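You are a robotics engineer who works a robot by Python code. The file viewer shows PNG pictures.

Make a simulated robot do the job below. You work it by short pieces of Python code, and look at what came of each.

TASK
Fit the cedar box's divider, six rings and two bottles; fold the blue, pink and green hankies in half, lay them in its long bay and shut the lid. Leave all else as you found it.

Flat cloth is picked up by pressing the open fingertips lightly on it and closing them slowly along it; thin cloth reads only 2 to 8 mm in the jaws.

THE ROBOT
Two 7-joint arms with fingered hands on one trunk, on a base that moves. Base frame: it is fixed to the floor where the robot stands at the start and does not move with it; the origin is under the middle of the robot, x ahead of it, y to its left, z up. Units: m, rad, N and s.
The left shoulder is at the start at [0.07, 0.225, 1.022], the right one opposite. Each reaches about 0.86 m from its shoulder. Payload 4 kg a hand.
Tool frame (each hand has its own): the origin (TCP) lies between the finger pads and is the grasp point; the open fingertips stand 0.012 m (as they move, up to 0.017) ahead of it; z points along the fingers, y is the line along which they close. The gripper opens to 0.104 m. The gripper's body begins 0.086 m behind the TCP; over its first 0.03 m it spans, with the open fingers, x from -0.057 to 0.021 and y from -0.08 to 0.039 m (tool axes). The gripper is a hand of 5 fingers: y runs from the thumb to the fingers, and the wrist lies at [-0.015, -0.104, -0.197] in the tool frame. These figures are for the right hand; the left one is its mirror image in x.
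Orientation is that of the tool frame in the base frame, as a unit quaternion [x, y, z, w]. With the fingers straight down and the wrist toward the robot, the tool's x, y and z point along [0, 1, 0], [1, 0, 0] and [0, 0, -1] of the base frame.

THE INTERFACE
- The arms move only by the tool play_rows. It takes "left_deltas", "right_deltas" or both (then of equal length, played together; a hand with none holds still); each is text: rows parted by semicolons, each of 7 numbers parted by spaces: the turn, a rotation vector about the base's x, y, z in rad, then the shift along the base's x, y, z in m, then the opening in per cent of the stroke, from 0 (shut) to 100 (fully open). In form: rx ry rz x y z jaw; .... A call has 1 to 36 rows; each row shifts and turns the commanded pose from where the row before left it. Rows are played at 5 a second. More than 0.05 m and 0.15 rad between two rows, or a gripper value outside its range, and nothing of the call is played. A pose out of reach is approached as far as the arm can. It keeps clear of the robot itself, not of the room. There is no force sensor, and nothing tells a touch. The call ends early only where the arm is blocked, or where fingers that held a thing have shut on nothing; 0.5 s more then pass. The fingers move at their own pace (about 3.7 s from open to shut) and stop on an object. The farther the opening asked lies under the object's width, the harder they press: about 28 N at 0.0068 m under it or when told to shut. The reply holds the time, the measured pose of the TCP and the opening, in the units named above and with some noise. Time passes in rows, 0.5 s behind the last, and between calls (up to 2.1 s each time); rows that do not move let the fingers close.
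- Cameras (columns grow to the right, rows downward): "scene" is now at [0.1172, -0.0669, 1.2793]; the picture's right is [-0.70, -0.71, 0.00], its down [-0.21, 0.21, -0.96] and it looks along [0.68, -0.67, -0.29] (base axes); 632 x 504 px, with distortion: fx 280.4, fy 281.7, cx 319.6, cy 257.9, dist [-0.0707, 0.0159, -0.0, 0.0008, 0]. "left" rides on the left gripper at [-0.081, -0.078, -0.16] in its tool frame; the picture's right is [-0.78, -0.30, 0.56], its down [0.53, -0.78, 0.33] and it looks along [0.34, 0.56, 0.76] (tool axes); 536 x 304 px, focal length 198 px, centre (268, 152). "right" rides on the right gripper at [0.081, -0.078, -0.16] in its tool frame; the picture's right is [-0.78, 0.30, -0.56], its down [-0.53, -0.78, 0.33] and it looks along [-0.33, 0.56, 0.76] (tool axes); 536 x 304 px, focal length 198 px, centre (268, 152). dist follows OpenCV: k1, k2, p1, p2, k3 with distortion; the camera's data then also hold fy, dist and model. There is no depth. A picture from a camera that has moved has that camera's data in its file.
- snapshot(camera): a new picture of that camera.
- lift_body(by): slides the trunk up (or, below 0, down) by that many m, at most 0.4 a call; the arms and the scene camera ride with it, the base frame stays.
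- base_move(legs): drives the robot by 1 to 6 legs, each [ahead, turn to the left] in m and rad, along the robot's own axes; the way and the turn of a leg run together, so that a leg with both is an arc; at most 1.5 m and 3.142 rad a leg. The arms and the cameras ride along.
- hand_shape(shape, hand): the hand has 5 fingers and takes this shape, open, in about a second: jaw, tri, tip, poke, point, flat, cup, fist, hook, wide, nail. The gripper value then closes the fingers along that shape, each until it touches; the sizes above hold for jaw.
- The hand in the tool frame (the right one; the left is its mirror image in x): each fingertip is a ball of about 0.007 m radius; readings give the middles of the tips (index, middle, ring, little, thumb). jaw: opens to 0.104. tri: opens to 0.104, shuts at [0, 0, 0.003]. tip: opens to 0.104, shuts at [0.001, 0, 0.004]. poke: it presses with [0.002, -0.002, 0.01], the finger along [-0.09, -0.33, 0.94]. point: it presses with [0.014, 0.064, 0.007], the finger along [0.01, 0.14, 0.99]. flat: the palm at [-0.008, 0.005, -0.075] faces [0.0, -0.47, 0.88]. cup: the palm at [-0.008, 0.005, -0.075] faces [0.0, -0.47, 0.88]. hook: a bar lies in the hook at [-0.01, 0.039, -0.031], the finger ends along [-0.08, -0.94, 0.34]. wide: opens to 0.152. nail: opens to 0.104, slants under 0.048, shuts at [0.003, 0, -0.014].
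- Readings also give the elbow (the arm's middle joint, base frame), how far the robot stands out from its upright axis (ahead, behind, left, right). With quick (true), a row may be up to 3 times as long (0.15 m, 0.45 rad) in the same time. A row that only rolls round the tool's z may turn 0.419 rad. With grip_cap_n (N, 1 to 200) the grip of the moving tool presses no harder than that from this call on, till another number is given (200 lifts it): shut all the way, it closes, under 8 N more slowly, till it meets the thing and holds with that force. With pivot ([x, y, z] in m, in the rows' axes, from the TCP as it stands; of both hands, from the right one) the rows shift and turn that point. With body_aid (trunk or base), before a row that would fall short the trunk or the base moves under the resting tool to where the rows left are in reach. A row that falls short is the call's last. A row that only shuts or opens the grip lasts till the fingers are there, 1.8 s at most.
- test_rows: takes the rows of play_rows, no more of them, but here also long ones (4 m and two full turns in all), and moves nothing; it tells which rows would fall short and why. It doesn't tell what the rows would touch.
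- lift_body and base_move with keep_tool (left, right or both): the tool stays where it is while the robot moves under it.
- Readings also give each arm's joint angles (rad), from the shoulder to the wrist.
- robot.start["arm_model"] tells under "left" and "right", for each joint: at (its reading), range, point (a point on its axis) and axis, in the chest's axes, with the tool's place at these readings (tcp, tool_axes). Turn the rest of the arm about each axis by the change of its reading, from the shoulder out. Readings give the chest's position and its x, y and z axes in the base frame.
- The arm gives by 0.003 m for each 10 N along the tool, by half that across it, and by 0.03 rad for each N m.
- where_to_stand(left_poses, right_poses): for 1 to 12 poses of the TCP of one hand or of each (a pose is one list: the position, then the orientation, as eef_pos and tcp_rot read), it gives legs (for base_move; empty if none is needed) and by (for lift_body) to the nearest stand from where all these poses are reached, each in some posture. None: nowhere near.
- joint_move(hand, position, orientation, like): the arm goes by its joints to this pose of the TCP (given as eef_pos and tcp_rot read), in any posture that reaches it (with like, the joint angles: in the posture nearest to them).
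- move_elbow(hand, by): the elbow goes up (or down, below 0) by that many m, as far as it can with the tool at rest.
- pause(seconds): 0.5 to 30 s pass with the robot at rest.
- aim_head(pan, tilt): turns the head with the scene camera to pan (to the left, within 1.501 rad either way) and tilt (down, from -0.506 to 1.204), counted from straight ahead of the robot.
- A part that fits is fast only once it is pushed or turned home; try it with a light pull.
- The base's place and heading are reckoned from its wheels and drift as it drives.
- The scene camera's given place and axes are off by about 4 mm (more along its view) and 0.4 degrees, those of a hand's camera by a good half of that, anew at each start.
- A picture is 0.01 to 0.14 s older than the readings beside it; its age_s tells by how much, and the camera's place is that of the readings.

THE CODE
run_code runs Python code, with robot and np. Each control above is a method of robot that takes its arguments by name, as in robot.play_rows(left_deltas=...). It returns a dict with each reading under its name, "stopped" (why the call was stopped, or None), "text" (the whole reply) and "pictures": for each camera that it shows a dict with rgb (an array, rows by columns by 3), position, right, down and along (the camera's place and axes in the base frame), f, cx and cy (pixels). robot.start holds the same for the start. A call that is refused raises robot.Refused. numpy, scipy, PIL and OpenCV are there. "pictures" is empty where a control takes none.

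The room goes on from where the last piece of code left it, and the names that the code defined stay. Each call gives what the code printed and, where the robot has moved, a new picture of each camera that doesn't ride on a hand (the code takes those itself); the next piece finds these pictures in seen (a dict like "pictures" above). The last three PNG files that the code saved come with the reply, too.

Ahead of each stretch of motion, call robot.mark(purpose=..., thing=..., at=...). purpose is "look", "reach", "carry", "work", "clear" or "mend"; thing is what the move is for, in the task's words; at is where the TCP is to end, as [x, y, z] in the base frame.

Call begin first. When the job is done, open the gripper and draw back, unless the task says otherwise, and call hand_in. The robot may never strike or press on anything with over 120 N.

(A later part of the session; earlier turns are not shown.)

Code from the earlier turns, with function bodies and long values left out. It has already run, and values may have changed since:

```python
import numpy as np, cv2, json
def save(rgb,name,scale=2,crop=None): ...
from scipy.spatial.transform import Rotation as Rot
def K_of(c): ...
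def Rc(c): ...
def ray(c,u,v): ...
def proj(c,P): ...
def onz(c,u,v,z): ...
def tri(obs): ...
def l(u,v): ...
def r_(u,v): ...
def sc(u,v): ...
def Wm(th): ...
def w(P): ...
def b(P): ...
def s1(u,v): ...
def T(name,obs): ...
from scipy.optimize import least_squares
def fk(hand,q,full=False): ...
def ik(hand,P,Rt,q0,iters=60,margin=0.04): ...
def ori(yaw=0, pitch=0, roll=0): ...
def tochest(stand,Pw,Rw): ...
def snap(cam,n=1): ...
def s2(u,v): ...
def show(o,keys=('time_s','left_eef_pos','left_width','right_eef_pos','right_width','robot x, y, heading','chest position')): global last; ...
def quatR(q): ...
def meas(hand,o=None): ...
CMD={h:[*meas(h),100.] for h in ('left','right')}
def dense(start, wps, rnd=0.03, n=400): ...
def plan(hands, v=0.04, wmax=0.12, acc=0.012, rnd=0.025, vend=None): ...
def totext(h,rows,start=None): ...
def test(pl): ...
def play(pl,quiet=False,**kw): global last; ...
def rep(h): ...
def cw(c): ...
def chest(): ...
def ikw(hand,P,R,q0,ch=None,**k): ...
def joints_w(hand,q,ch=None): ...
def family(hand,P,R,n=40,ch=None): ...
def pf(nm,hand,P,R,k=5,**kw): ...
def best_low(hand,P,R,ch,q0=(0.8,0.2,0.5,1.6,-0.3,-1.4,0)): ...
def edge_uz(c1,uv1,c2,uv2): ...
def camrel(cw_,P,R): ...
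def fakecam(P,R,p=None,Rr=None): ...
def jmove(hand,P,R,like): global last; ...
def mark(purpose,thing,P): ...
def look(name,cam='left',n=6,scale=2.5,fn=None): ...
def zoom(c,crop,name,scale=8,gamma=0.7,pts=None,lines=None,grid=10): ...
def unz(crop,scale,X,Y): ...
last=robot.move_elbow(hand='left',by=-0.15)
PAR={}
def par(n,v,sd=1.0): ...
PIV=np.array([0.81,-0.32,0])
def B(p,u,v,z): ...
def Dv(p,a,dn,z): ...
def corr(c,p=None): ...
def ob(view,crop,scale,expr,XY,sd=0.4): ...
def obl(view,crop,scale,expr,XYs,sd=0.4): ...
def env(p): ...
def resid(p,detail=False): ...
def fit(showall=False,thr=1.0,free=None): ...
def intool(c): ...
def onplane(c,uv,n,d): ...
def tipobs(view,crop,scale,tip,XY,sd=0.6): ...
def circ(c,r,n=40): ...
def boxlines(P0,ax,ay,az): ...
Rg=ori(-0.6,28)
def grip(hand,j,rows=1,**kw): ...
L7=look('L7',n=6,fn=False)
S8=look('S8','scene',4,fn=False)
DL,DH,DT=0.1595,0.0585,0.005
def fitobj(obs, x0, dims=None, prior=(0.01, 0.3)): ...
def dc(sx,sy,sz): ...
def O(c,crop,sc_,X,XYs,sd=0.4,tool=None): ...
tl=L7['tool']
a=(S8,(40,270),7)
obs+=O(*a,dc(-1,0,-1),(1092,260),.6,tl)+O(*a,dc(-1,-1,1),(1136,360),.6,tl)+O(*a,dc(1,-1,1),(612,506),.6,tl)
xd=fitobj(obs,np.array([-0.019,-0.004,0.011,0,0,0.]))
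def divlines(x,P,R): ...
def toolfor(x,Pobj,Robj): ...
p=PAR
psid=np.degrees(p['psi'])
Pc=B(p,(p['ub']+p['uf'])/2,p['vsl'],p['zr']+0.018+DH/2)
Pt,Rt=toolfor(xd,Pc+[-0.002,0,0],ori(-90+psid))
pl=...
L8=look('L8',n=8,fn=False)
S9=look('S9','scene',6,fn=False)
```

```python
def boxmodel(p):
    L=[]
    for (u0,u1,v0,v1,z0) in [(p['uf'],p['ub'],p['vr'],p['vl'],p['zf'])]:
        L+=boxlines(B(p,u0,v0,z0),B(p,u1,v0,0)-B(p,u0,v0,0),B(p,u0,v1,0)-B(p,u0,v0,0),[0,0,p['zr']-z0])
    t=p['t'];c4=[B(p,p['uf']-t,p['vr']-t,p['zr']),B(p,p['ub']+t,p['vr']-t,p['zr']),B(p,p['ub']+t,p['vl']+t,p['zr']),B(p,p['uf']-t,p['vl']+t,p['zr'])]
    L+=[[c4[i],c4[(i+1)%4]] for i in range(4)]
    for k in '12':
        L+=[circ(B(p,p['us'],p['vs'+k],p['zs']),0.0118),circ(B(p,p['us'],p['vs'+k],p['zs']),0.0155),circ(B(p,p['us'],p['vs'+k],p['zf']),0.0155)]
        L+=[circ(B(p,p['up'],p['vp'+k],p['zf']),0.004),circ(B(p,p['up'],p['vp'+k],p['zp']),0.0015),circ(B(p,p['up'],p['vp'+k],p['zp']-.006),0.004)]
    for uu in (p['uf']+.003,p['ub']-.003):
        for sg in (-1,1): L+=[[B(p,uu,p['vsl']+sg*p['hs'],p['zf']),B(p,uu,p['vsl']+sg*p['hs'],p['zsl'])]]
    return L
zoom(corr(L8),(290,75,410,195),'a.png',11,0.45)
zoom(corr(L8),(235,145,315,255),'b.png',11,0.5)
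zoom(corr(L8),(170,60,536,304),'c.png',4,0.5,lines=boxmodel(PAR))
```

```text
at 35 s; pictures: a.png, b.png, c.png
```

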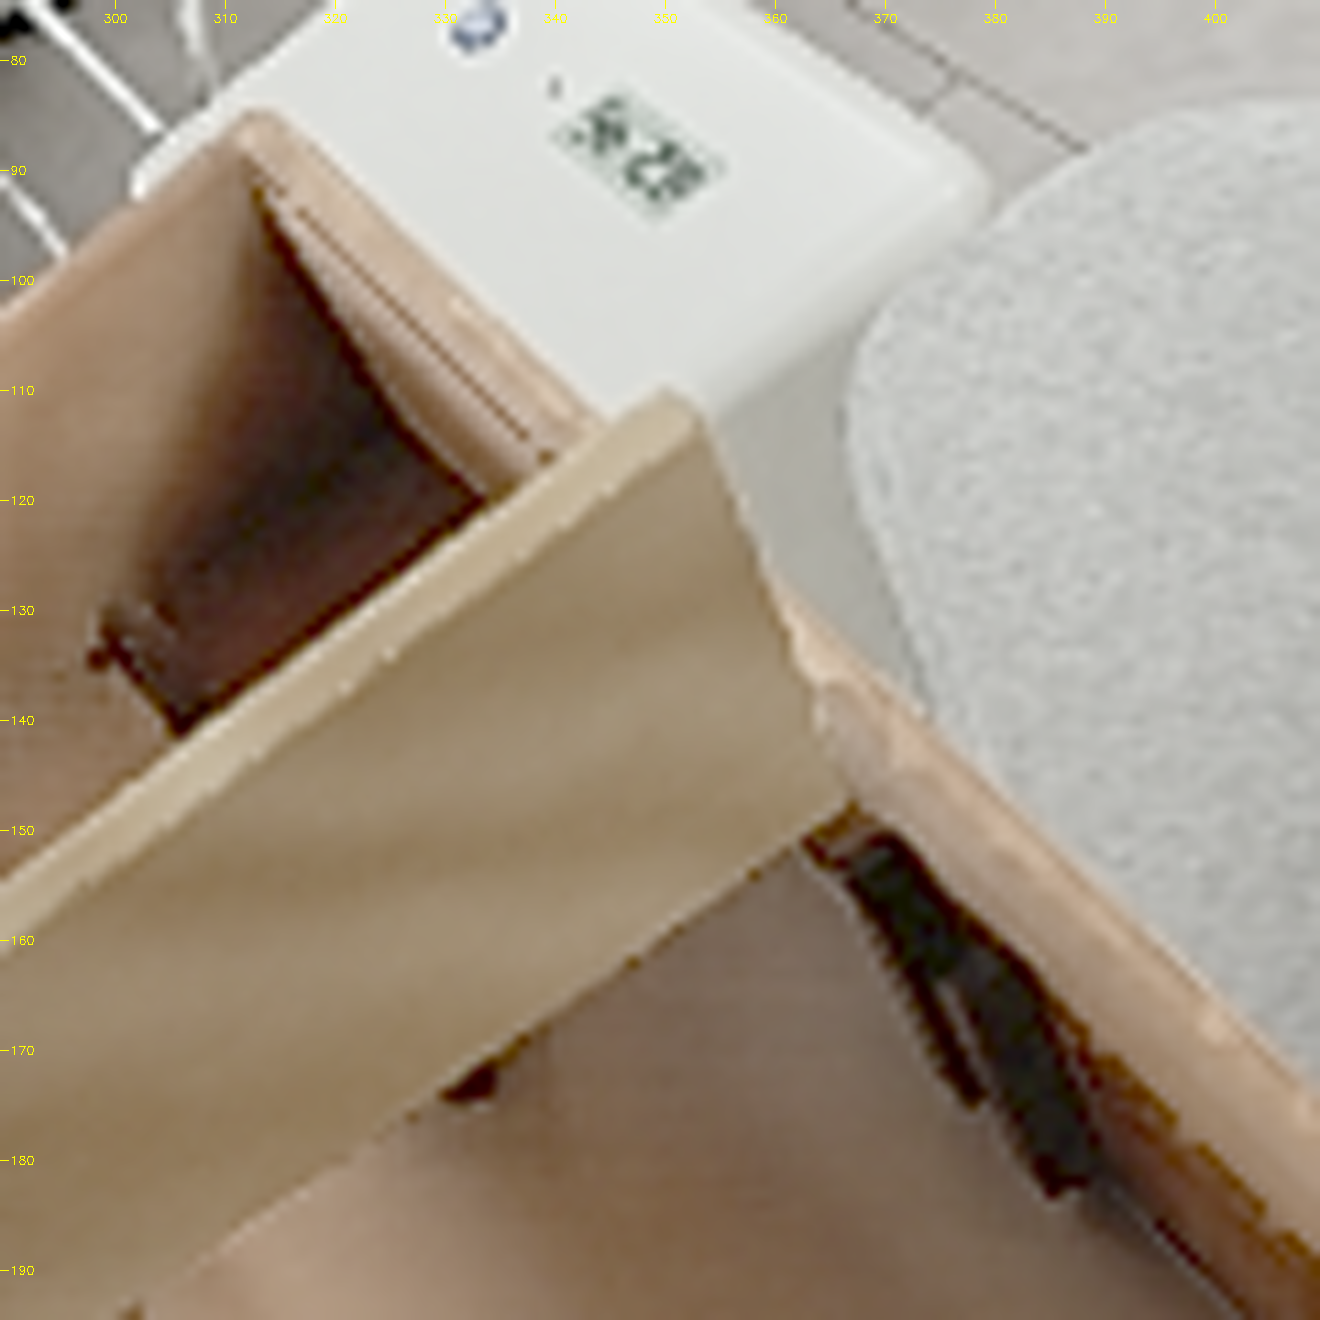

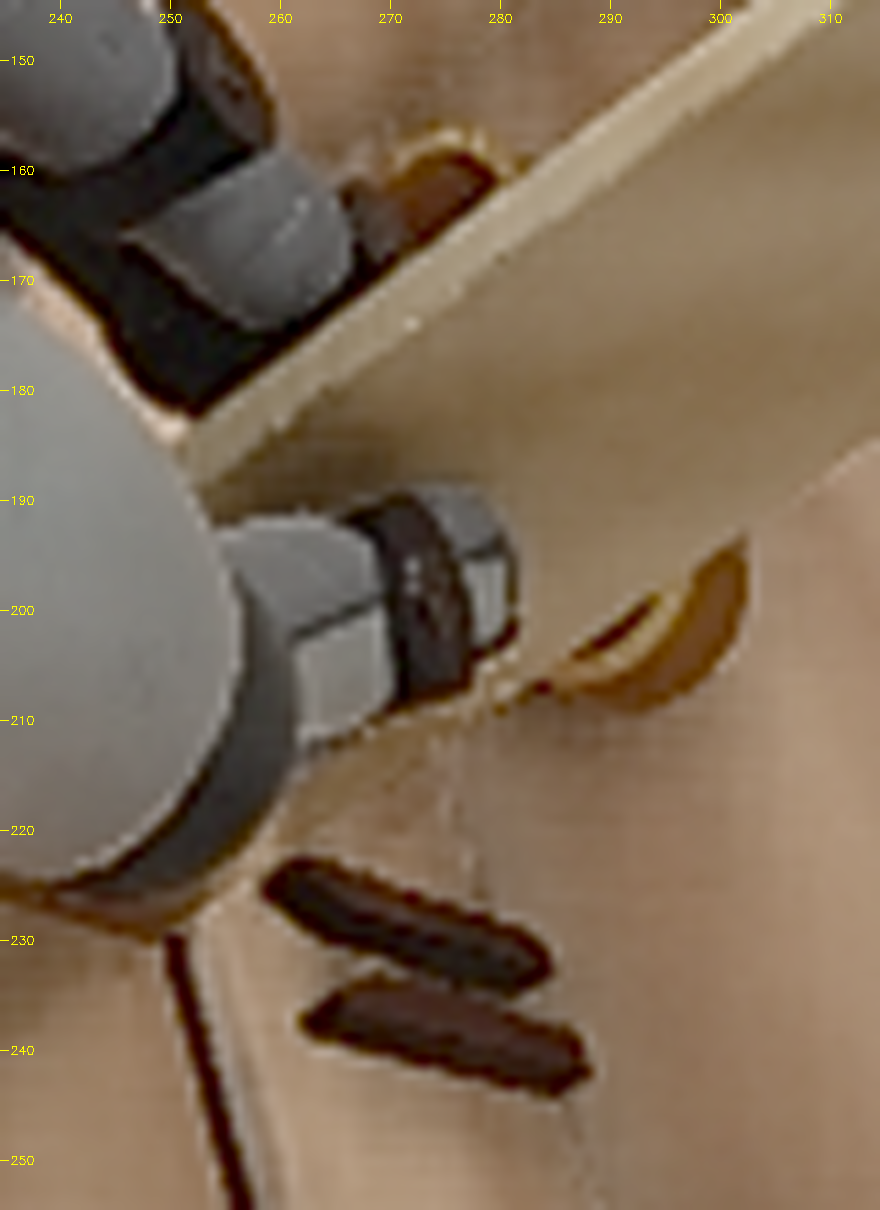

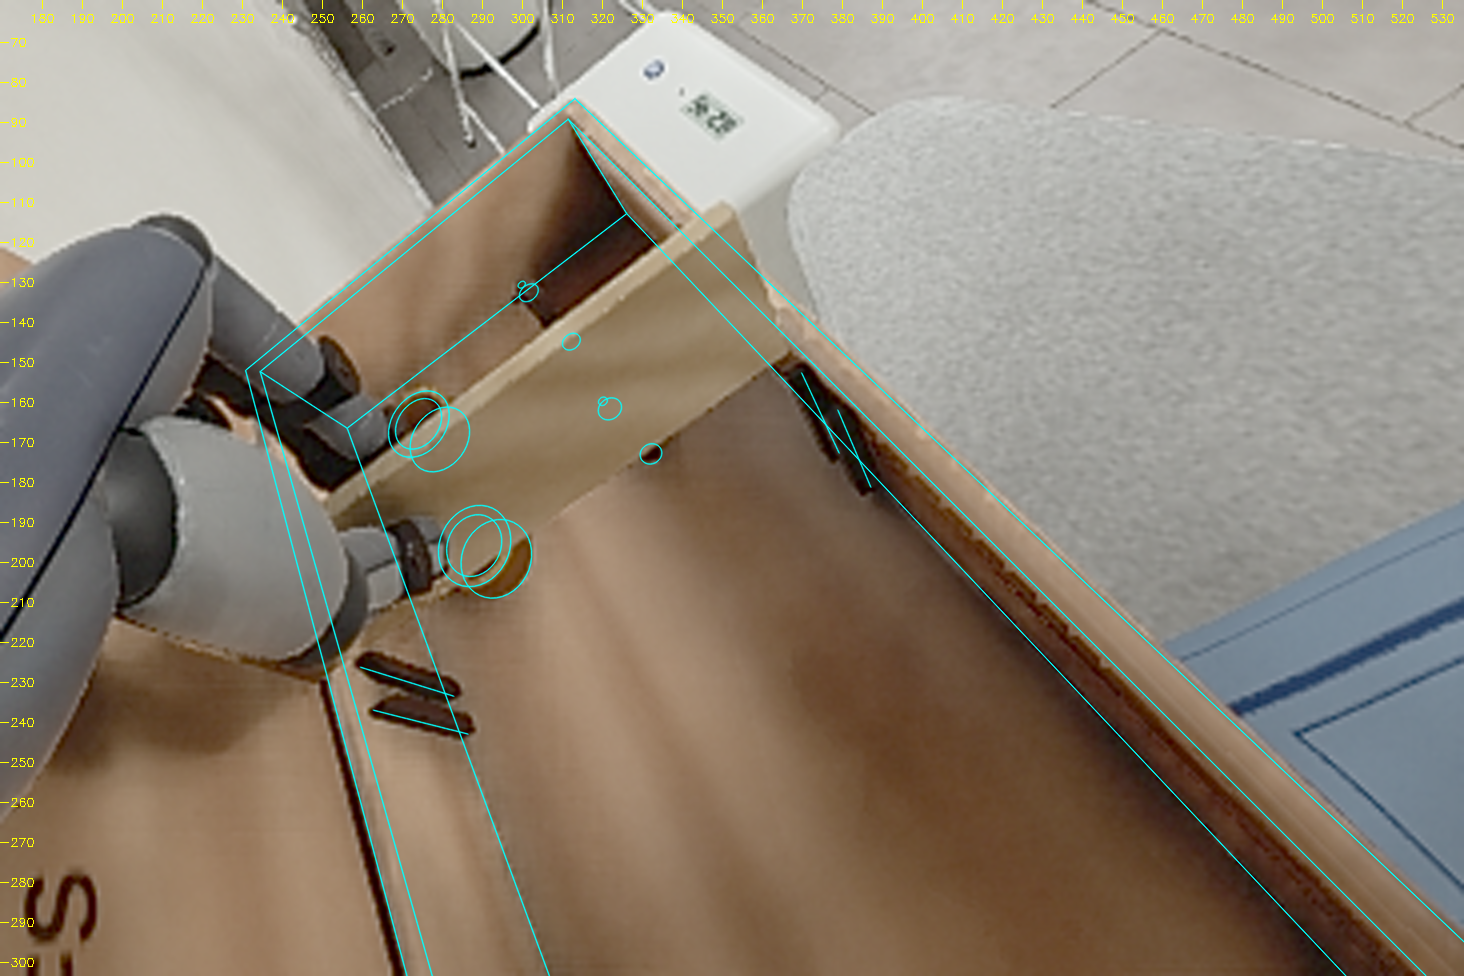

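```python
a=('L8',(290,75),11)
ob(*a,'B(uf-t,vr-t,zr)',(262,106),.6);ob(*a,'B(up,vp2,zp)',(112,625),.6);ob(*a,'B(up,vp1,zf)',(466,1078),.5)
obl(*a,'B(uf-t,vr,zr),B(uf-t,vl,zr)',[(430,265),(1320,1085)]);obl(*a,'B(uf,vr-t,zr),B(ub,vr-t,zr)',[(0,318)]);obl(*a,'B(uf,vr,zr),B(uf,vl,zr)',[(305,215),(525,437)])
ob(*a,'B(uf+.003,vsl-hs,zf)',(978,1092),.8);ob(*a,'B(uf+.003,vsl+hs,zf)',(1066,1178),.6)
a=('L8',(235,145),11)
ob(*a,'B(ub-.003,vsl-hs-.001,zsl)',(280,880),.6);ob(*a,'B(ub-.003,vsl+hs+.001,zsl)',(316,1022),.6);ob(*a,'B(ub-.003,vsl-hs,zf)',(528,965),.6);ob(*a,'B(ub-.003,vsl+hs,zf)',(565,1070),.6)
obl(*a,'B(ub,vr,zf),B(ub,vl,zf)',[(598,1190),(468,850)],.6)
fit();p=PAR
tl=L8['tool']
a=(L8,(290,75),11)
obs=O(*a,dc(-1,1,-1),(668,388),.5)+O(*a,dc(-1,-1,-1),(706,420),.5)+O(*a,dc(-1,-1,1),(856,793),.5)+O(*a,[dc(-1,1,-1),dc(1,1,-1)],[(0,885),(330,640)])+O(*a,[dc(-1,-1,-1),dc(1,-1,-1)],[(100,880),(390,658)])+O(*a,[dc(-1,-1,1),dc(1,-1,1)],[(640,960),(200,1275)])
a=(L8,(235,145),11)
obs+=O(*a,[dc(-1,1,-1),dc(1,1,-1)],[(200,418)])+O(*a,[dc(-1,-1,-1),dc(1,-1,-1)],[(215,478)])+O(*a,[dc(-1,-1,1),dc(1,-1,1)],[(580,648)])+O(*a,dc(1,-1,1),(160,940),.6)+O(*a,[dc(1,-1,-1),dc(1,-1,1)],[(20,903)])
a=(S9,(270,230),9)
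obs+=O(*a,dc(-1,0,-1),(699,660),.4,tl)+O(*a,dc(-1,0,1),(686,822),.5,tl)
xd=fitobj(obs,xd)
zoom(corr(L8),(200,75,410,260),'a.png',6,0.5,lines=divlines(xd,*tl)+boxmodel(p))
zoom(corr(S9),(295,250,410,345),'b.png',10,0.6,lines=divlines(xd,*tl)+boxmodel(p))
def inbox(p,X): return (np.array(X)-PIV)@Wm(p['psi'])+PIV
def divcorners(x,P,R):
    Ro=R@Rot.from_rotvec(x[3:]).as_matrix();c0=P+R@x[:3]
    for sx in (-1,1):
        for sz in (1,-1): print(sx,sz,inbox(PAR,c0+Ro@np.array(dc(sx,0,sz))))
divcorners(xd,*tl)
```

```text
rms 0.8950100087000571
left_tx=0.0005±0.5  left_rx=-0.0084±1.6  left_ty=0.0000±0.5  left_ry=-0.0027±1.5  left_tz=-0.0034±0.5  left_rz=0.0001±1.0  right_tx=0.0000±2.0  right_rx=-0.0000±4.0  right_ty=-0.0000±2.0  right_ry=-0.0000±4.0  right_tz=-0.0000±2.0  right_rz=0.0000±4.0  scene_tx=-0.0044±2.4  scene_rx=0.0007±3.2  scene_ty=-0.0022±2.4  scene_ry=0.0089±2.9  scene_tz=0.0113±1.1  scene_rz=-0.0011±1.2  psi=-0.0127±1.2  ub=0.8896±0.4  uf=0.7262±0.3  vl=-0.0198±0.5  vr=-0.4634±0.4  t=0.0074±0.3  zf=0.9887±0.7  zr=1.0510±0.7  us=0.8493±0.6  vs1=-0.3607±0.5  vs2=-0.4244±0.6  zs=1.0057±1.0  up=0.7778±0.3  vp1=-0.3605±0.4  vp2=-0.4245±0.4  zp=1.0346±0.8  vsl=-0.3164±0.3  hs=0.0072±0.2  zsl=1.0466±0.8  zt=0.9902±1.2  zring=1.0002±0.8  zcap=1.0420±1.1  du=0.9044±1.0  dv=0.1017±0.4  dL=0.1592±0.8  dz=1.0485±0.9  dpsi=-0.0060±5.1  uw=0.9311±1.6  zsh=0.9807±1.6  r1u=0.8346±0.7  r1v=0.3086±0.9  r2u=0.8908±0.9  r2v=0.2822±1.0  r3u=0.8884±0.8  r3v=0.2241±0.8  r4u=0.8597±0.6  r4v=0.1674±0.6  r5u=0.8365±0.6  r5v=0.1067±0.4  r6u=0.8526±0.6  r6v=0.0432±0.4  b1u=0.8321±1.5  b1v=0.2402±1.0  b2u=0.8804±1.0  b2v=0.0957±0.5  shu=0.7956±1.1  shv=0.3960±1.7  tru=0.7990±1.2  trv=0.3502±1.4  trv2=0.0170±1000.0
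L2 B(ub,vr,zf) [ 1.2 -0.9]
L2 B(uf+.003,vsl+hs+.001,zsl) [0.5 1.4]
L2 B(uf,vr,zr),B(uf,vl,zr) [-1.1]
L3 B(uf+.003,vsl-hs-.001,zsl) [2.2 0.8]
L3 B(uf+.003,vsl+hs+.001,zsl) [2.7 1.1]
L3 D(-1,.002,dz),D(1,.002,dz) [-2.3]
L4 B(ub+t,vl+t,zr) [-0.5 -1.1]
L4 B(uf,vl,zr),B(ub,vl,zr) [-1.1]
S7 B(uf,vl,zr) [-1.6  0.8]
L8 B(uf+.003,vsl-hs,zf) [ 0.6 -1.6]
t mm [-16.8   0.6  11.1] ± [0.2 0.3 0.6] rot deg [ 7.5  4.2 -7.9] ± [0.3 0.3 0.2] res [-0.4 -0.5  0.3 -0.1  1.   1.7  0.9 -0.1 -0.8  0.  -0.6 -2.   1.6 -0.8  0.6  0.1  0.6  0.3  0.4  0.4 -0.5 -1.4]
-1 1 [ 0.7302 -0.3224  1.064 ]
-1 -1 [ 0.7286 -0.3225  1.1225]
1 1 [ 0.8895 -0.3172  1.0682]
1 -1 [ 0.888  -0.3173  1.1266]
at 35 s; pictures: a.png, b.png
```

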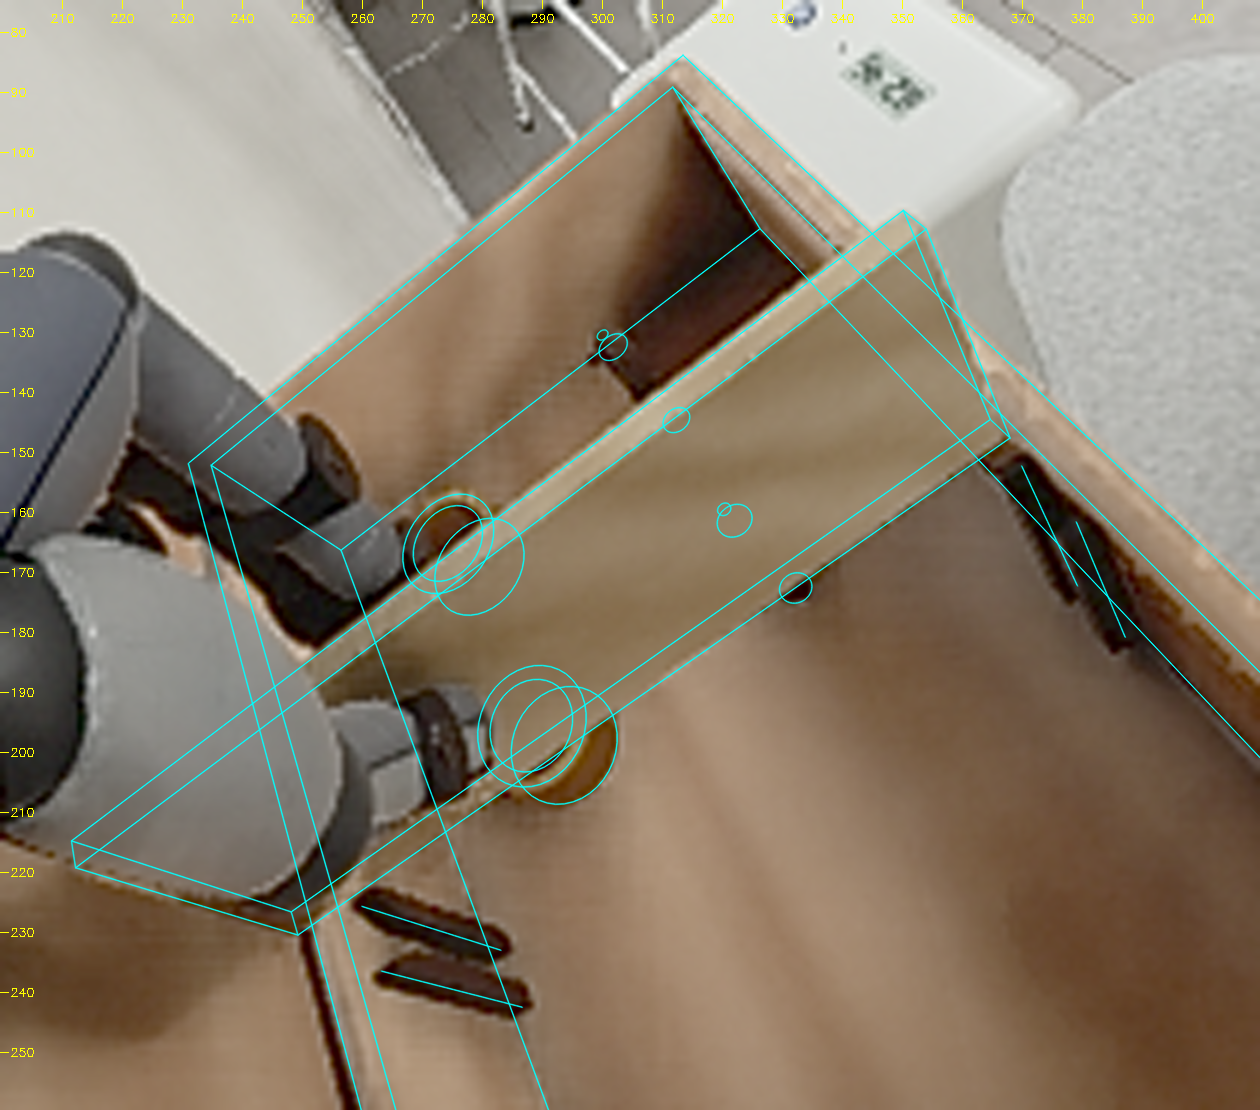

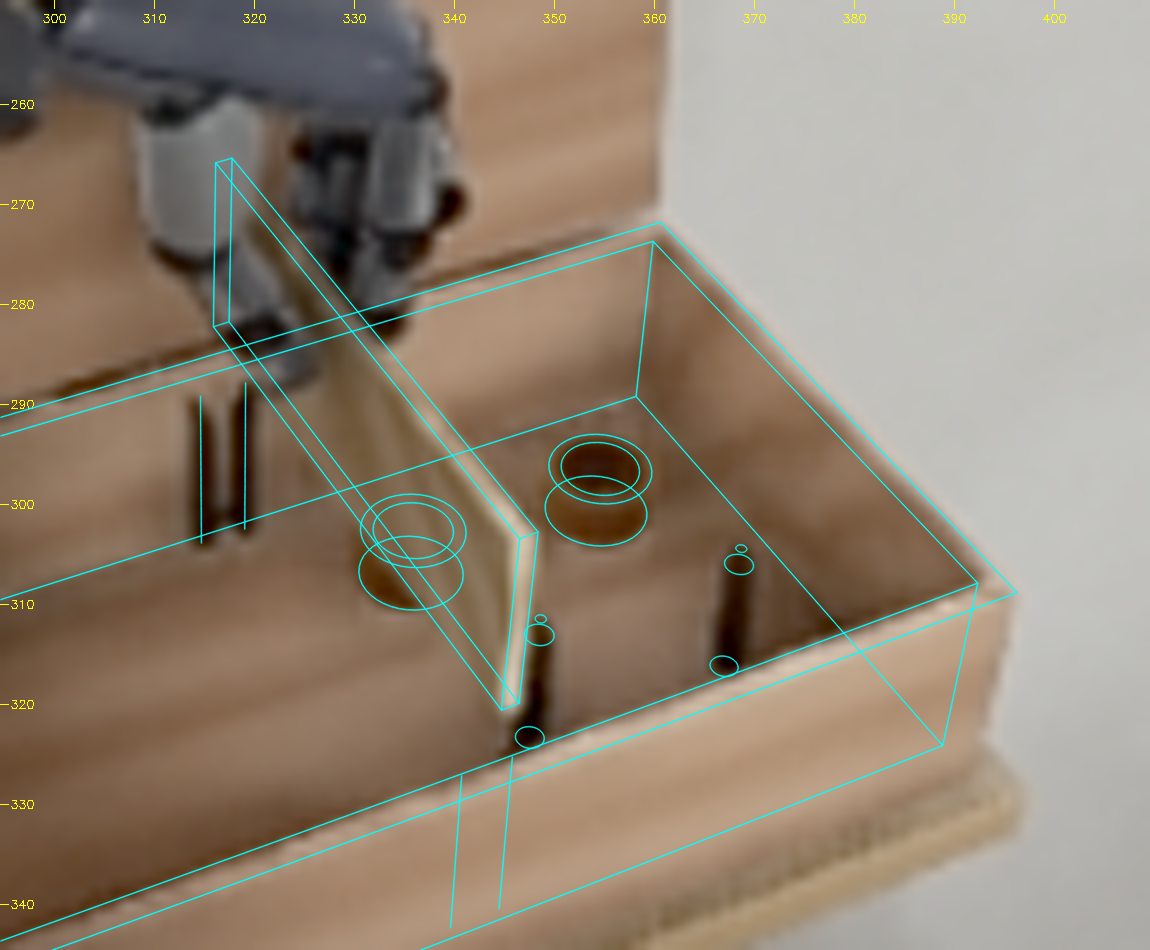

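```python
p=PAR;psid=np.degrees(p['psi'])
def divtool(zb,du=0,dv=0): return toolfor(xd,B(p,(p['ub']+p['uf'])/2+0.0003+du,p['vsl']+dv,zb+DH/2),ori(-90+psid))
P1,R1=divtool(1.058);P2,R2=divtool(1.022)
mark('work','divider',divtool(p['zf'])[0])
pl=plan({'left':[(P1,R1,0),(P2,R2,0)]},v=0.006,acc=0.003,rnd=0.002)
play(pl)
print(last['left_fingertips'])
L9=look('L9',n=6,fn=False)
zoom(corr(L9),(200,75,410,270),'a.png',6,0.5,lines=divlines(xd,*L9['tool']))
S10=look('S10','scene',4,fn=False);zoom(corr(S10),(295,250,410,345),'b.png',10,0.6,lines=divlines(xd,*L9['tool']))
```

```text
t=37.7 left: P [ 0.825  -0.3172  1.0654] err mm [-0.8 -0.1  4.3] rot err deg [-0.3 -0.4  0.3] w 0.001 elbow [0.683 0.041 1.162] q [0.791, 0.518, -0.274, 1.187, 1.169, -1.351, -0.738] chest z 1.3513
[[-0.0041, 0.0058, 0.0057], [0.0098, 0.0047, 0.0019], [0.0281, 0.0031, 0.0002], [0.0419, 0.0093, -0.0133], [0.0016, -0.0097, 0.0022]]
at 38 s; pictures: scene, a.png, b.png
```

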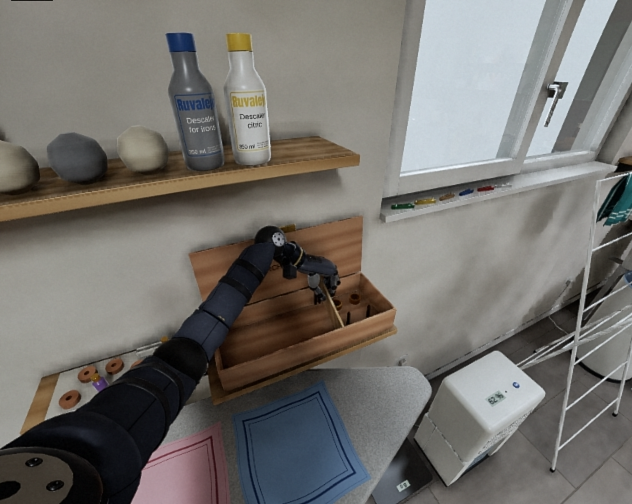

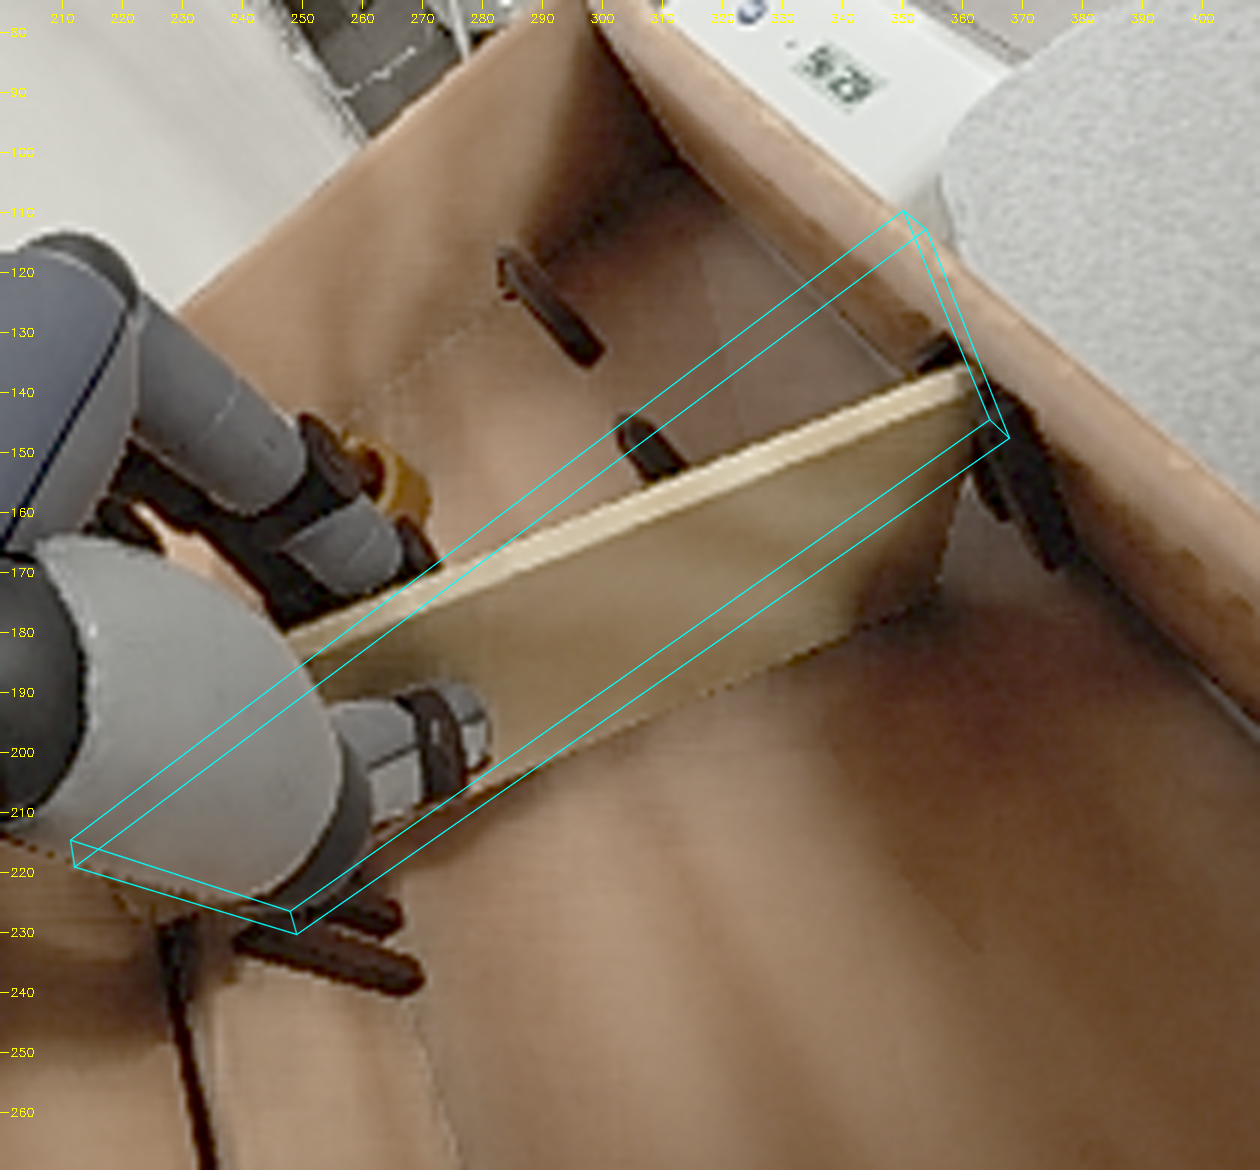

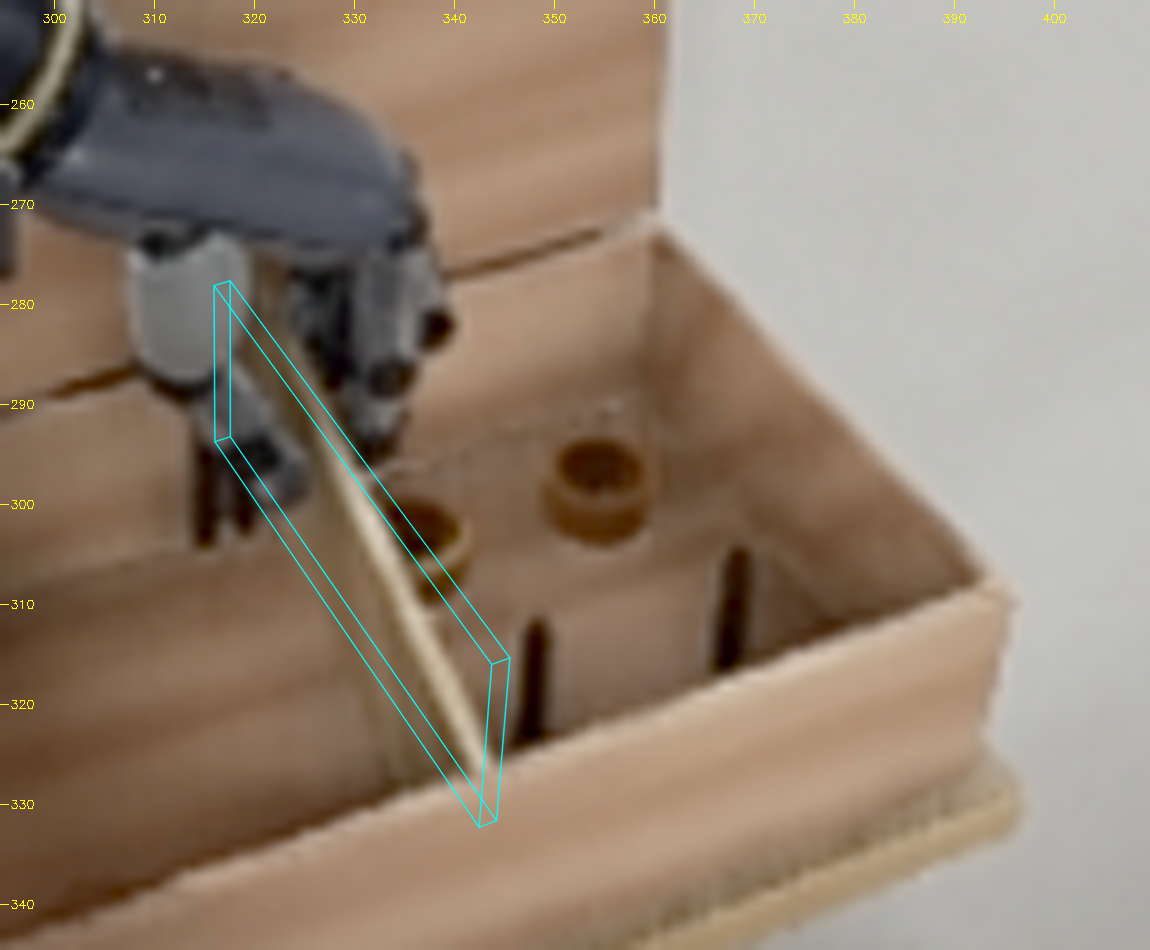

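```python
tl=L9['tool']
a=(L9,(200,75),6)
obs=O(*a,dc(-1,1,-1),(962,364),.6)+O(*a,dc(-1,-1,-1),(974,390),.6)+O(*a,dc(-1,-1,1),(935,598),.6)+O(*a,[dc(-1,1,-1),dc(1,1,-1)],[(290,634),(600,505)])+O(*a,[dc(-1,-1,-1),dc(1,-1,-1)],[(320,650),(650,520)])+O(*a,[dc(-1,-1,1),dc(1,-1,1)],[(480,790),(720,688)])+O(*a,[dc(-1,-1,-1),dc(-1,-1,1)],[(955,500)])
a=(S10,(295,250),10)
obs+=O(*a,[dc(-1,0,-1),dc(1,0,-1)],[(345,485),(400,595),(480,752)],.4,tl)
xd2=fitobj(obs,xd);divcorners(xd2,*tl)
zoom(corr(L9),(200,75,410,270),'a.png',6,0.5,lines=divlines(xd2,*tl)+boxmodel(PAR))
zoom(corr(L9),(195,190,295,260),'b.png',12,0.4)
zoom(corr(S10),(295,250,410,345),'c.png',10,0.6,lines=divlines(xd2,*L9['tool']))
```

```text
t mm [-9.1 -2.1 10.4] ± [0.5 0.8 2. ] rot deg [ 8.1 25.9 -4.5] ± [0.4 0.9 0.6] res [-1.1  0.   1.2 -1.5 -0.4  0.6 -0.1  1.4  0.6 -0.9 -0.5  0.3 -0.2 -1.7 -0.4  1.7]
-1 1 [ 0.7527 -0.314   0.9981]
-1 -1 [ 0.7306 -0.3126  1.0523]
1 1 [ 0.9003 -0.3175  1.0584]
1 -1 [ 0.8782 -0.3161  1.1126]
at 38 s; pictures: a.png, b.png, c.png
```

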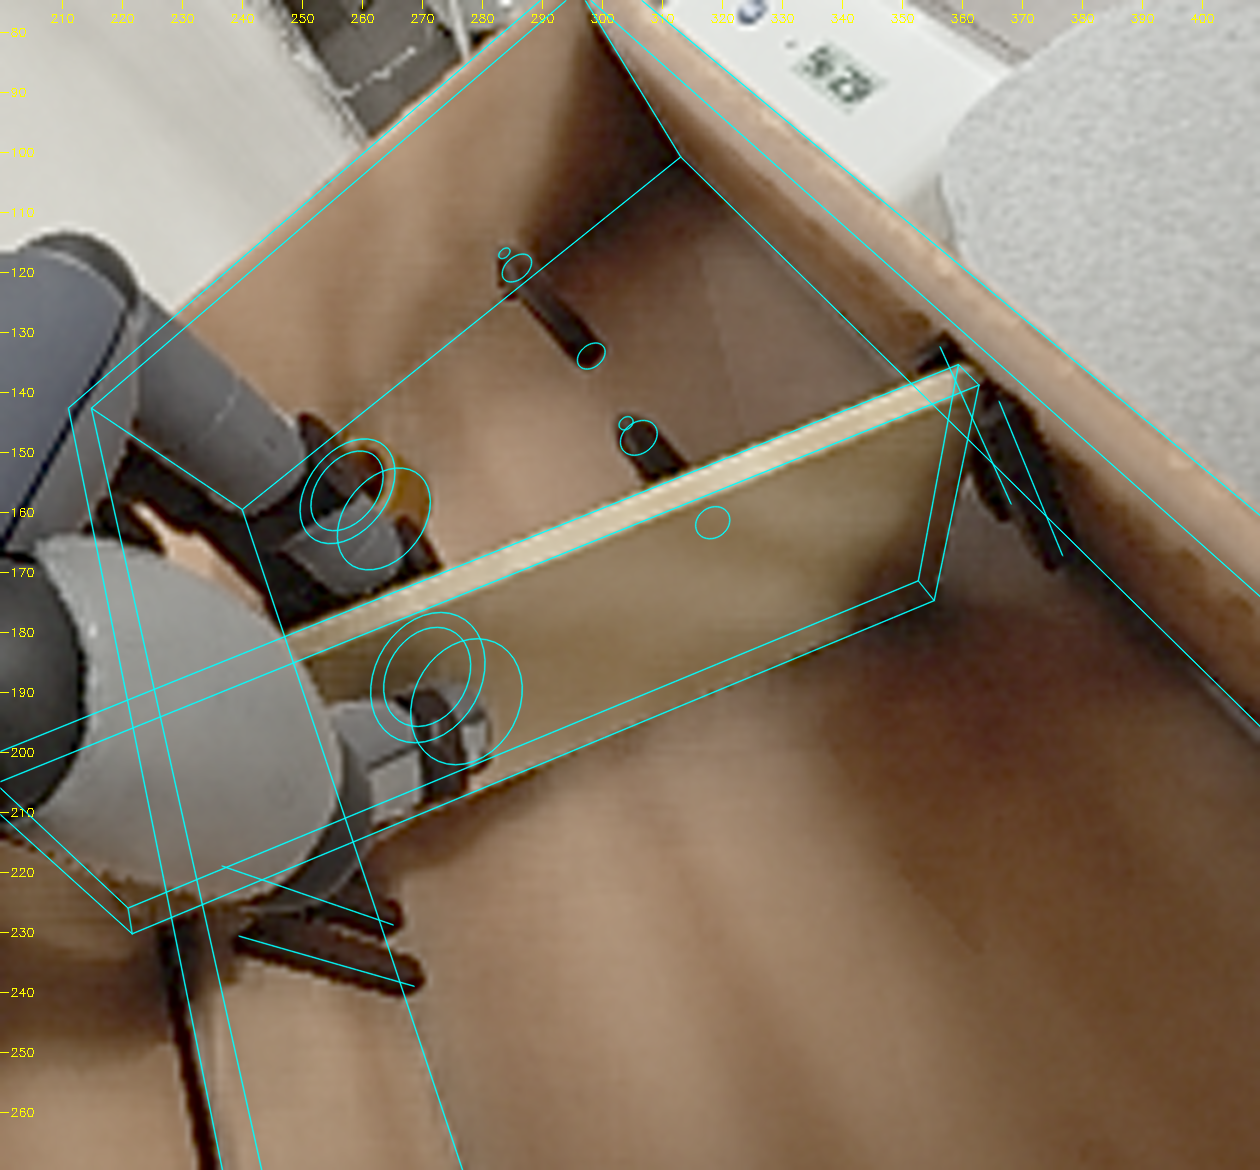

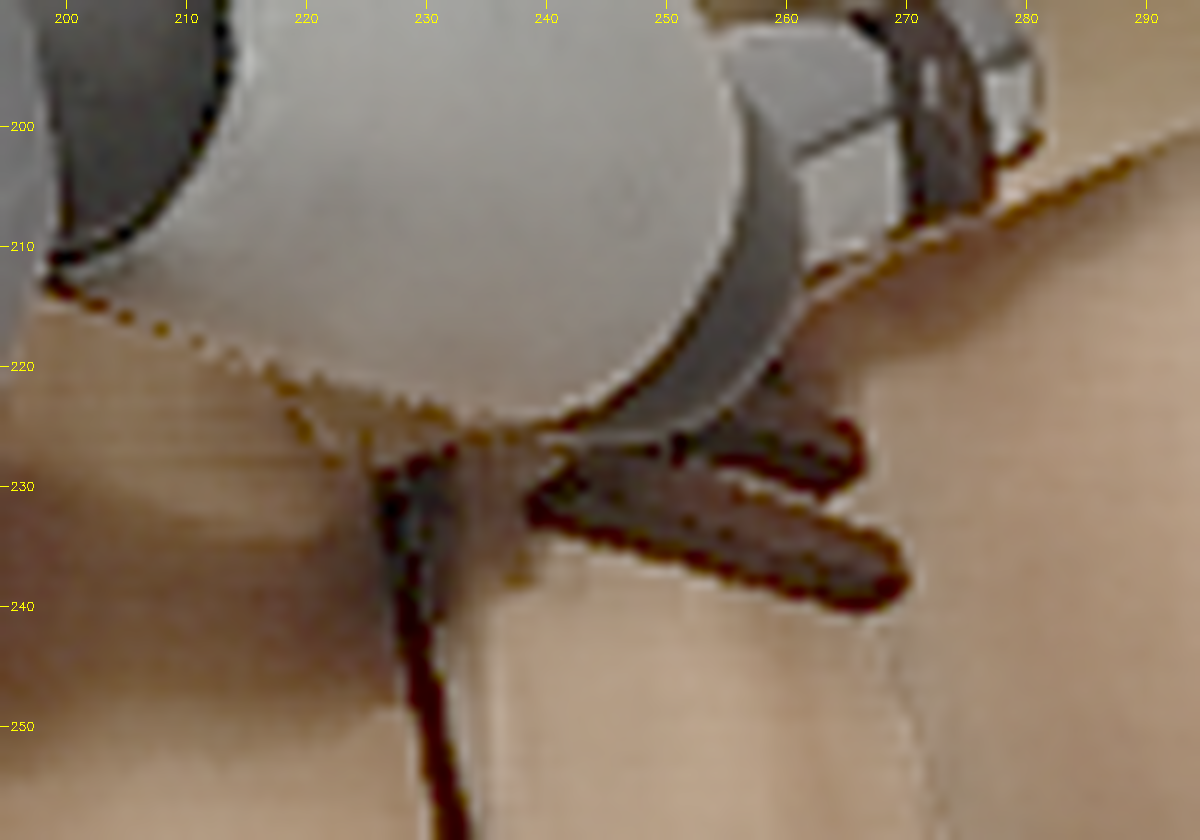

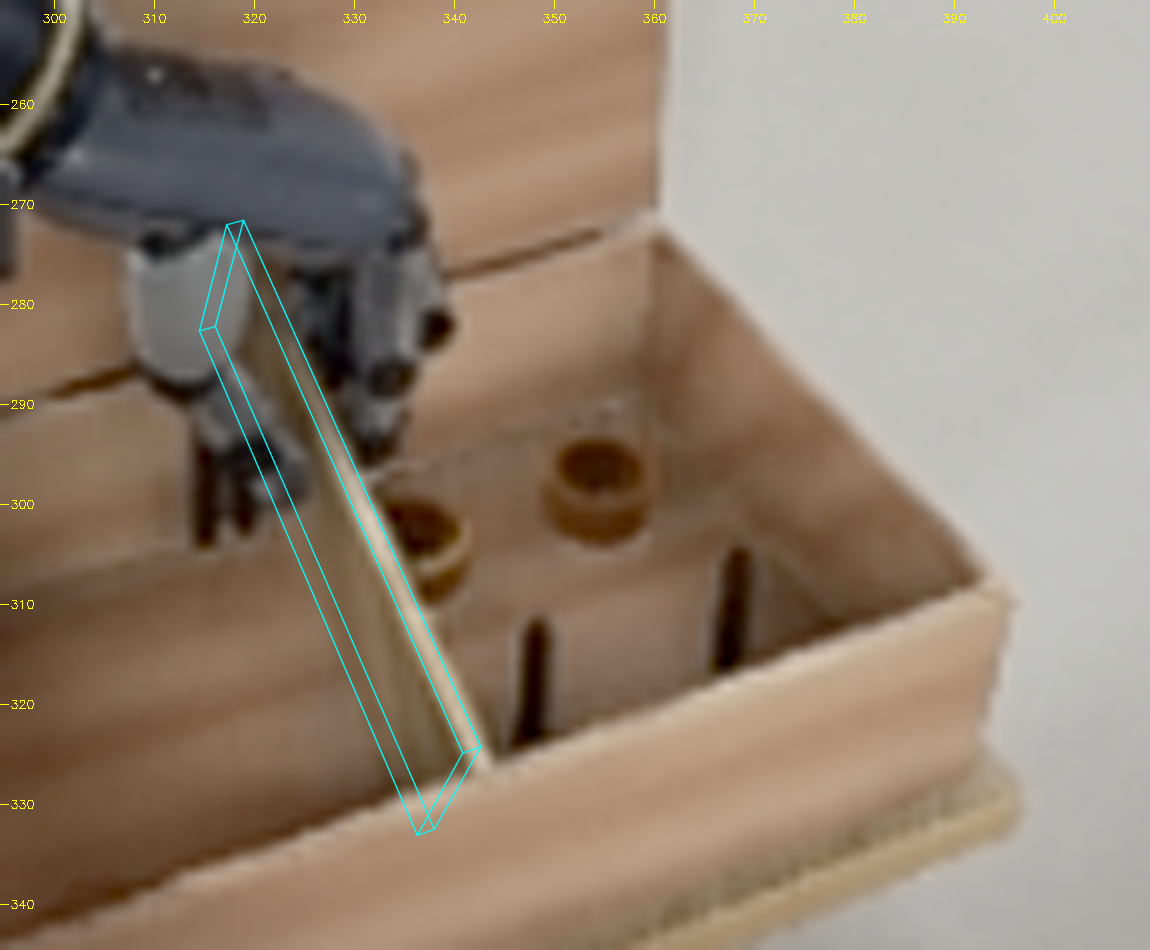

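```python
Rh=CMD['left'][1];v0=CMD['left'][0][1]
mark('mend','divider',[0.789,v0,1.096])
pl=plan({'left':[([0.825,v0,1.075],Rh,0),([0.814,v0,1.11],Rh,0),([0.807,v0,1.134],Rh,0),([0.789,v0,1.134],Rh,0)]},v=0.018,acc=0.006,rnd=0.005)
play(pl,grip_cap_n=10)
L10=look('L10',n=4,fn=False)
zoom(corr(L10),(200,75,410,270),'a.png',6,0.5,lines=divlines(xd2,*L10['tool']))
S10=look('S10','scene',4,fn=False);zoom(corr(S10),(295,240,410,345),'b.png',10,0.6,lines=divlines(xd2,*L10['tool']))
divcorners(xd2,*L10['tool'])
```

```text
t=39.7 left: P [ 0.7886 -0.3167  1.1341] err mm [-0.4  0.3  0.1] rot err deg [ 0.1  0.1 -0. ] w 0.0 elbow [0.69  0.042 1.172] q [0.826, 0.541, -0.278, 1.401, 1.166, -1.475, -0.525] chest z 1.3513
-1 1 [ 0.7157 -0.3132  1.0675]
-1 -1 [ 0.6941 -0.312   1.1218]
1 1 [ 0.8638 -0.3179  1.1265]
1 -1 [ 0.8422 -0.3167  1.1808]
at 40 s; pictures: scene, a.png, b.png
```

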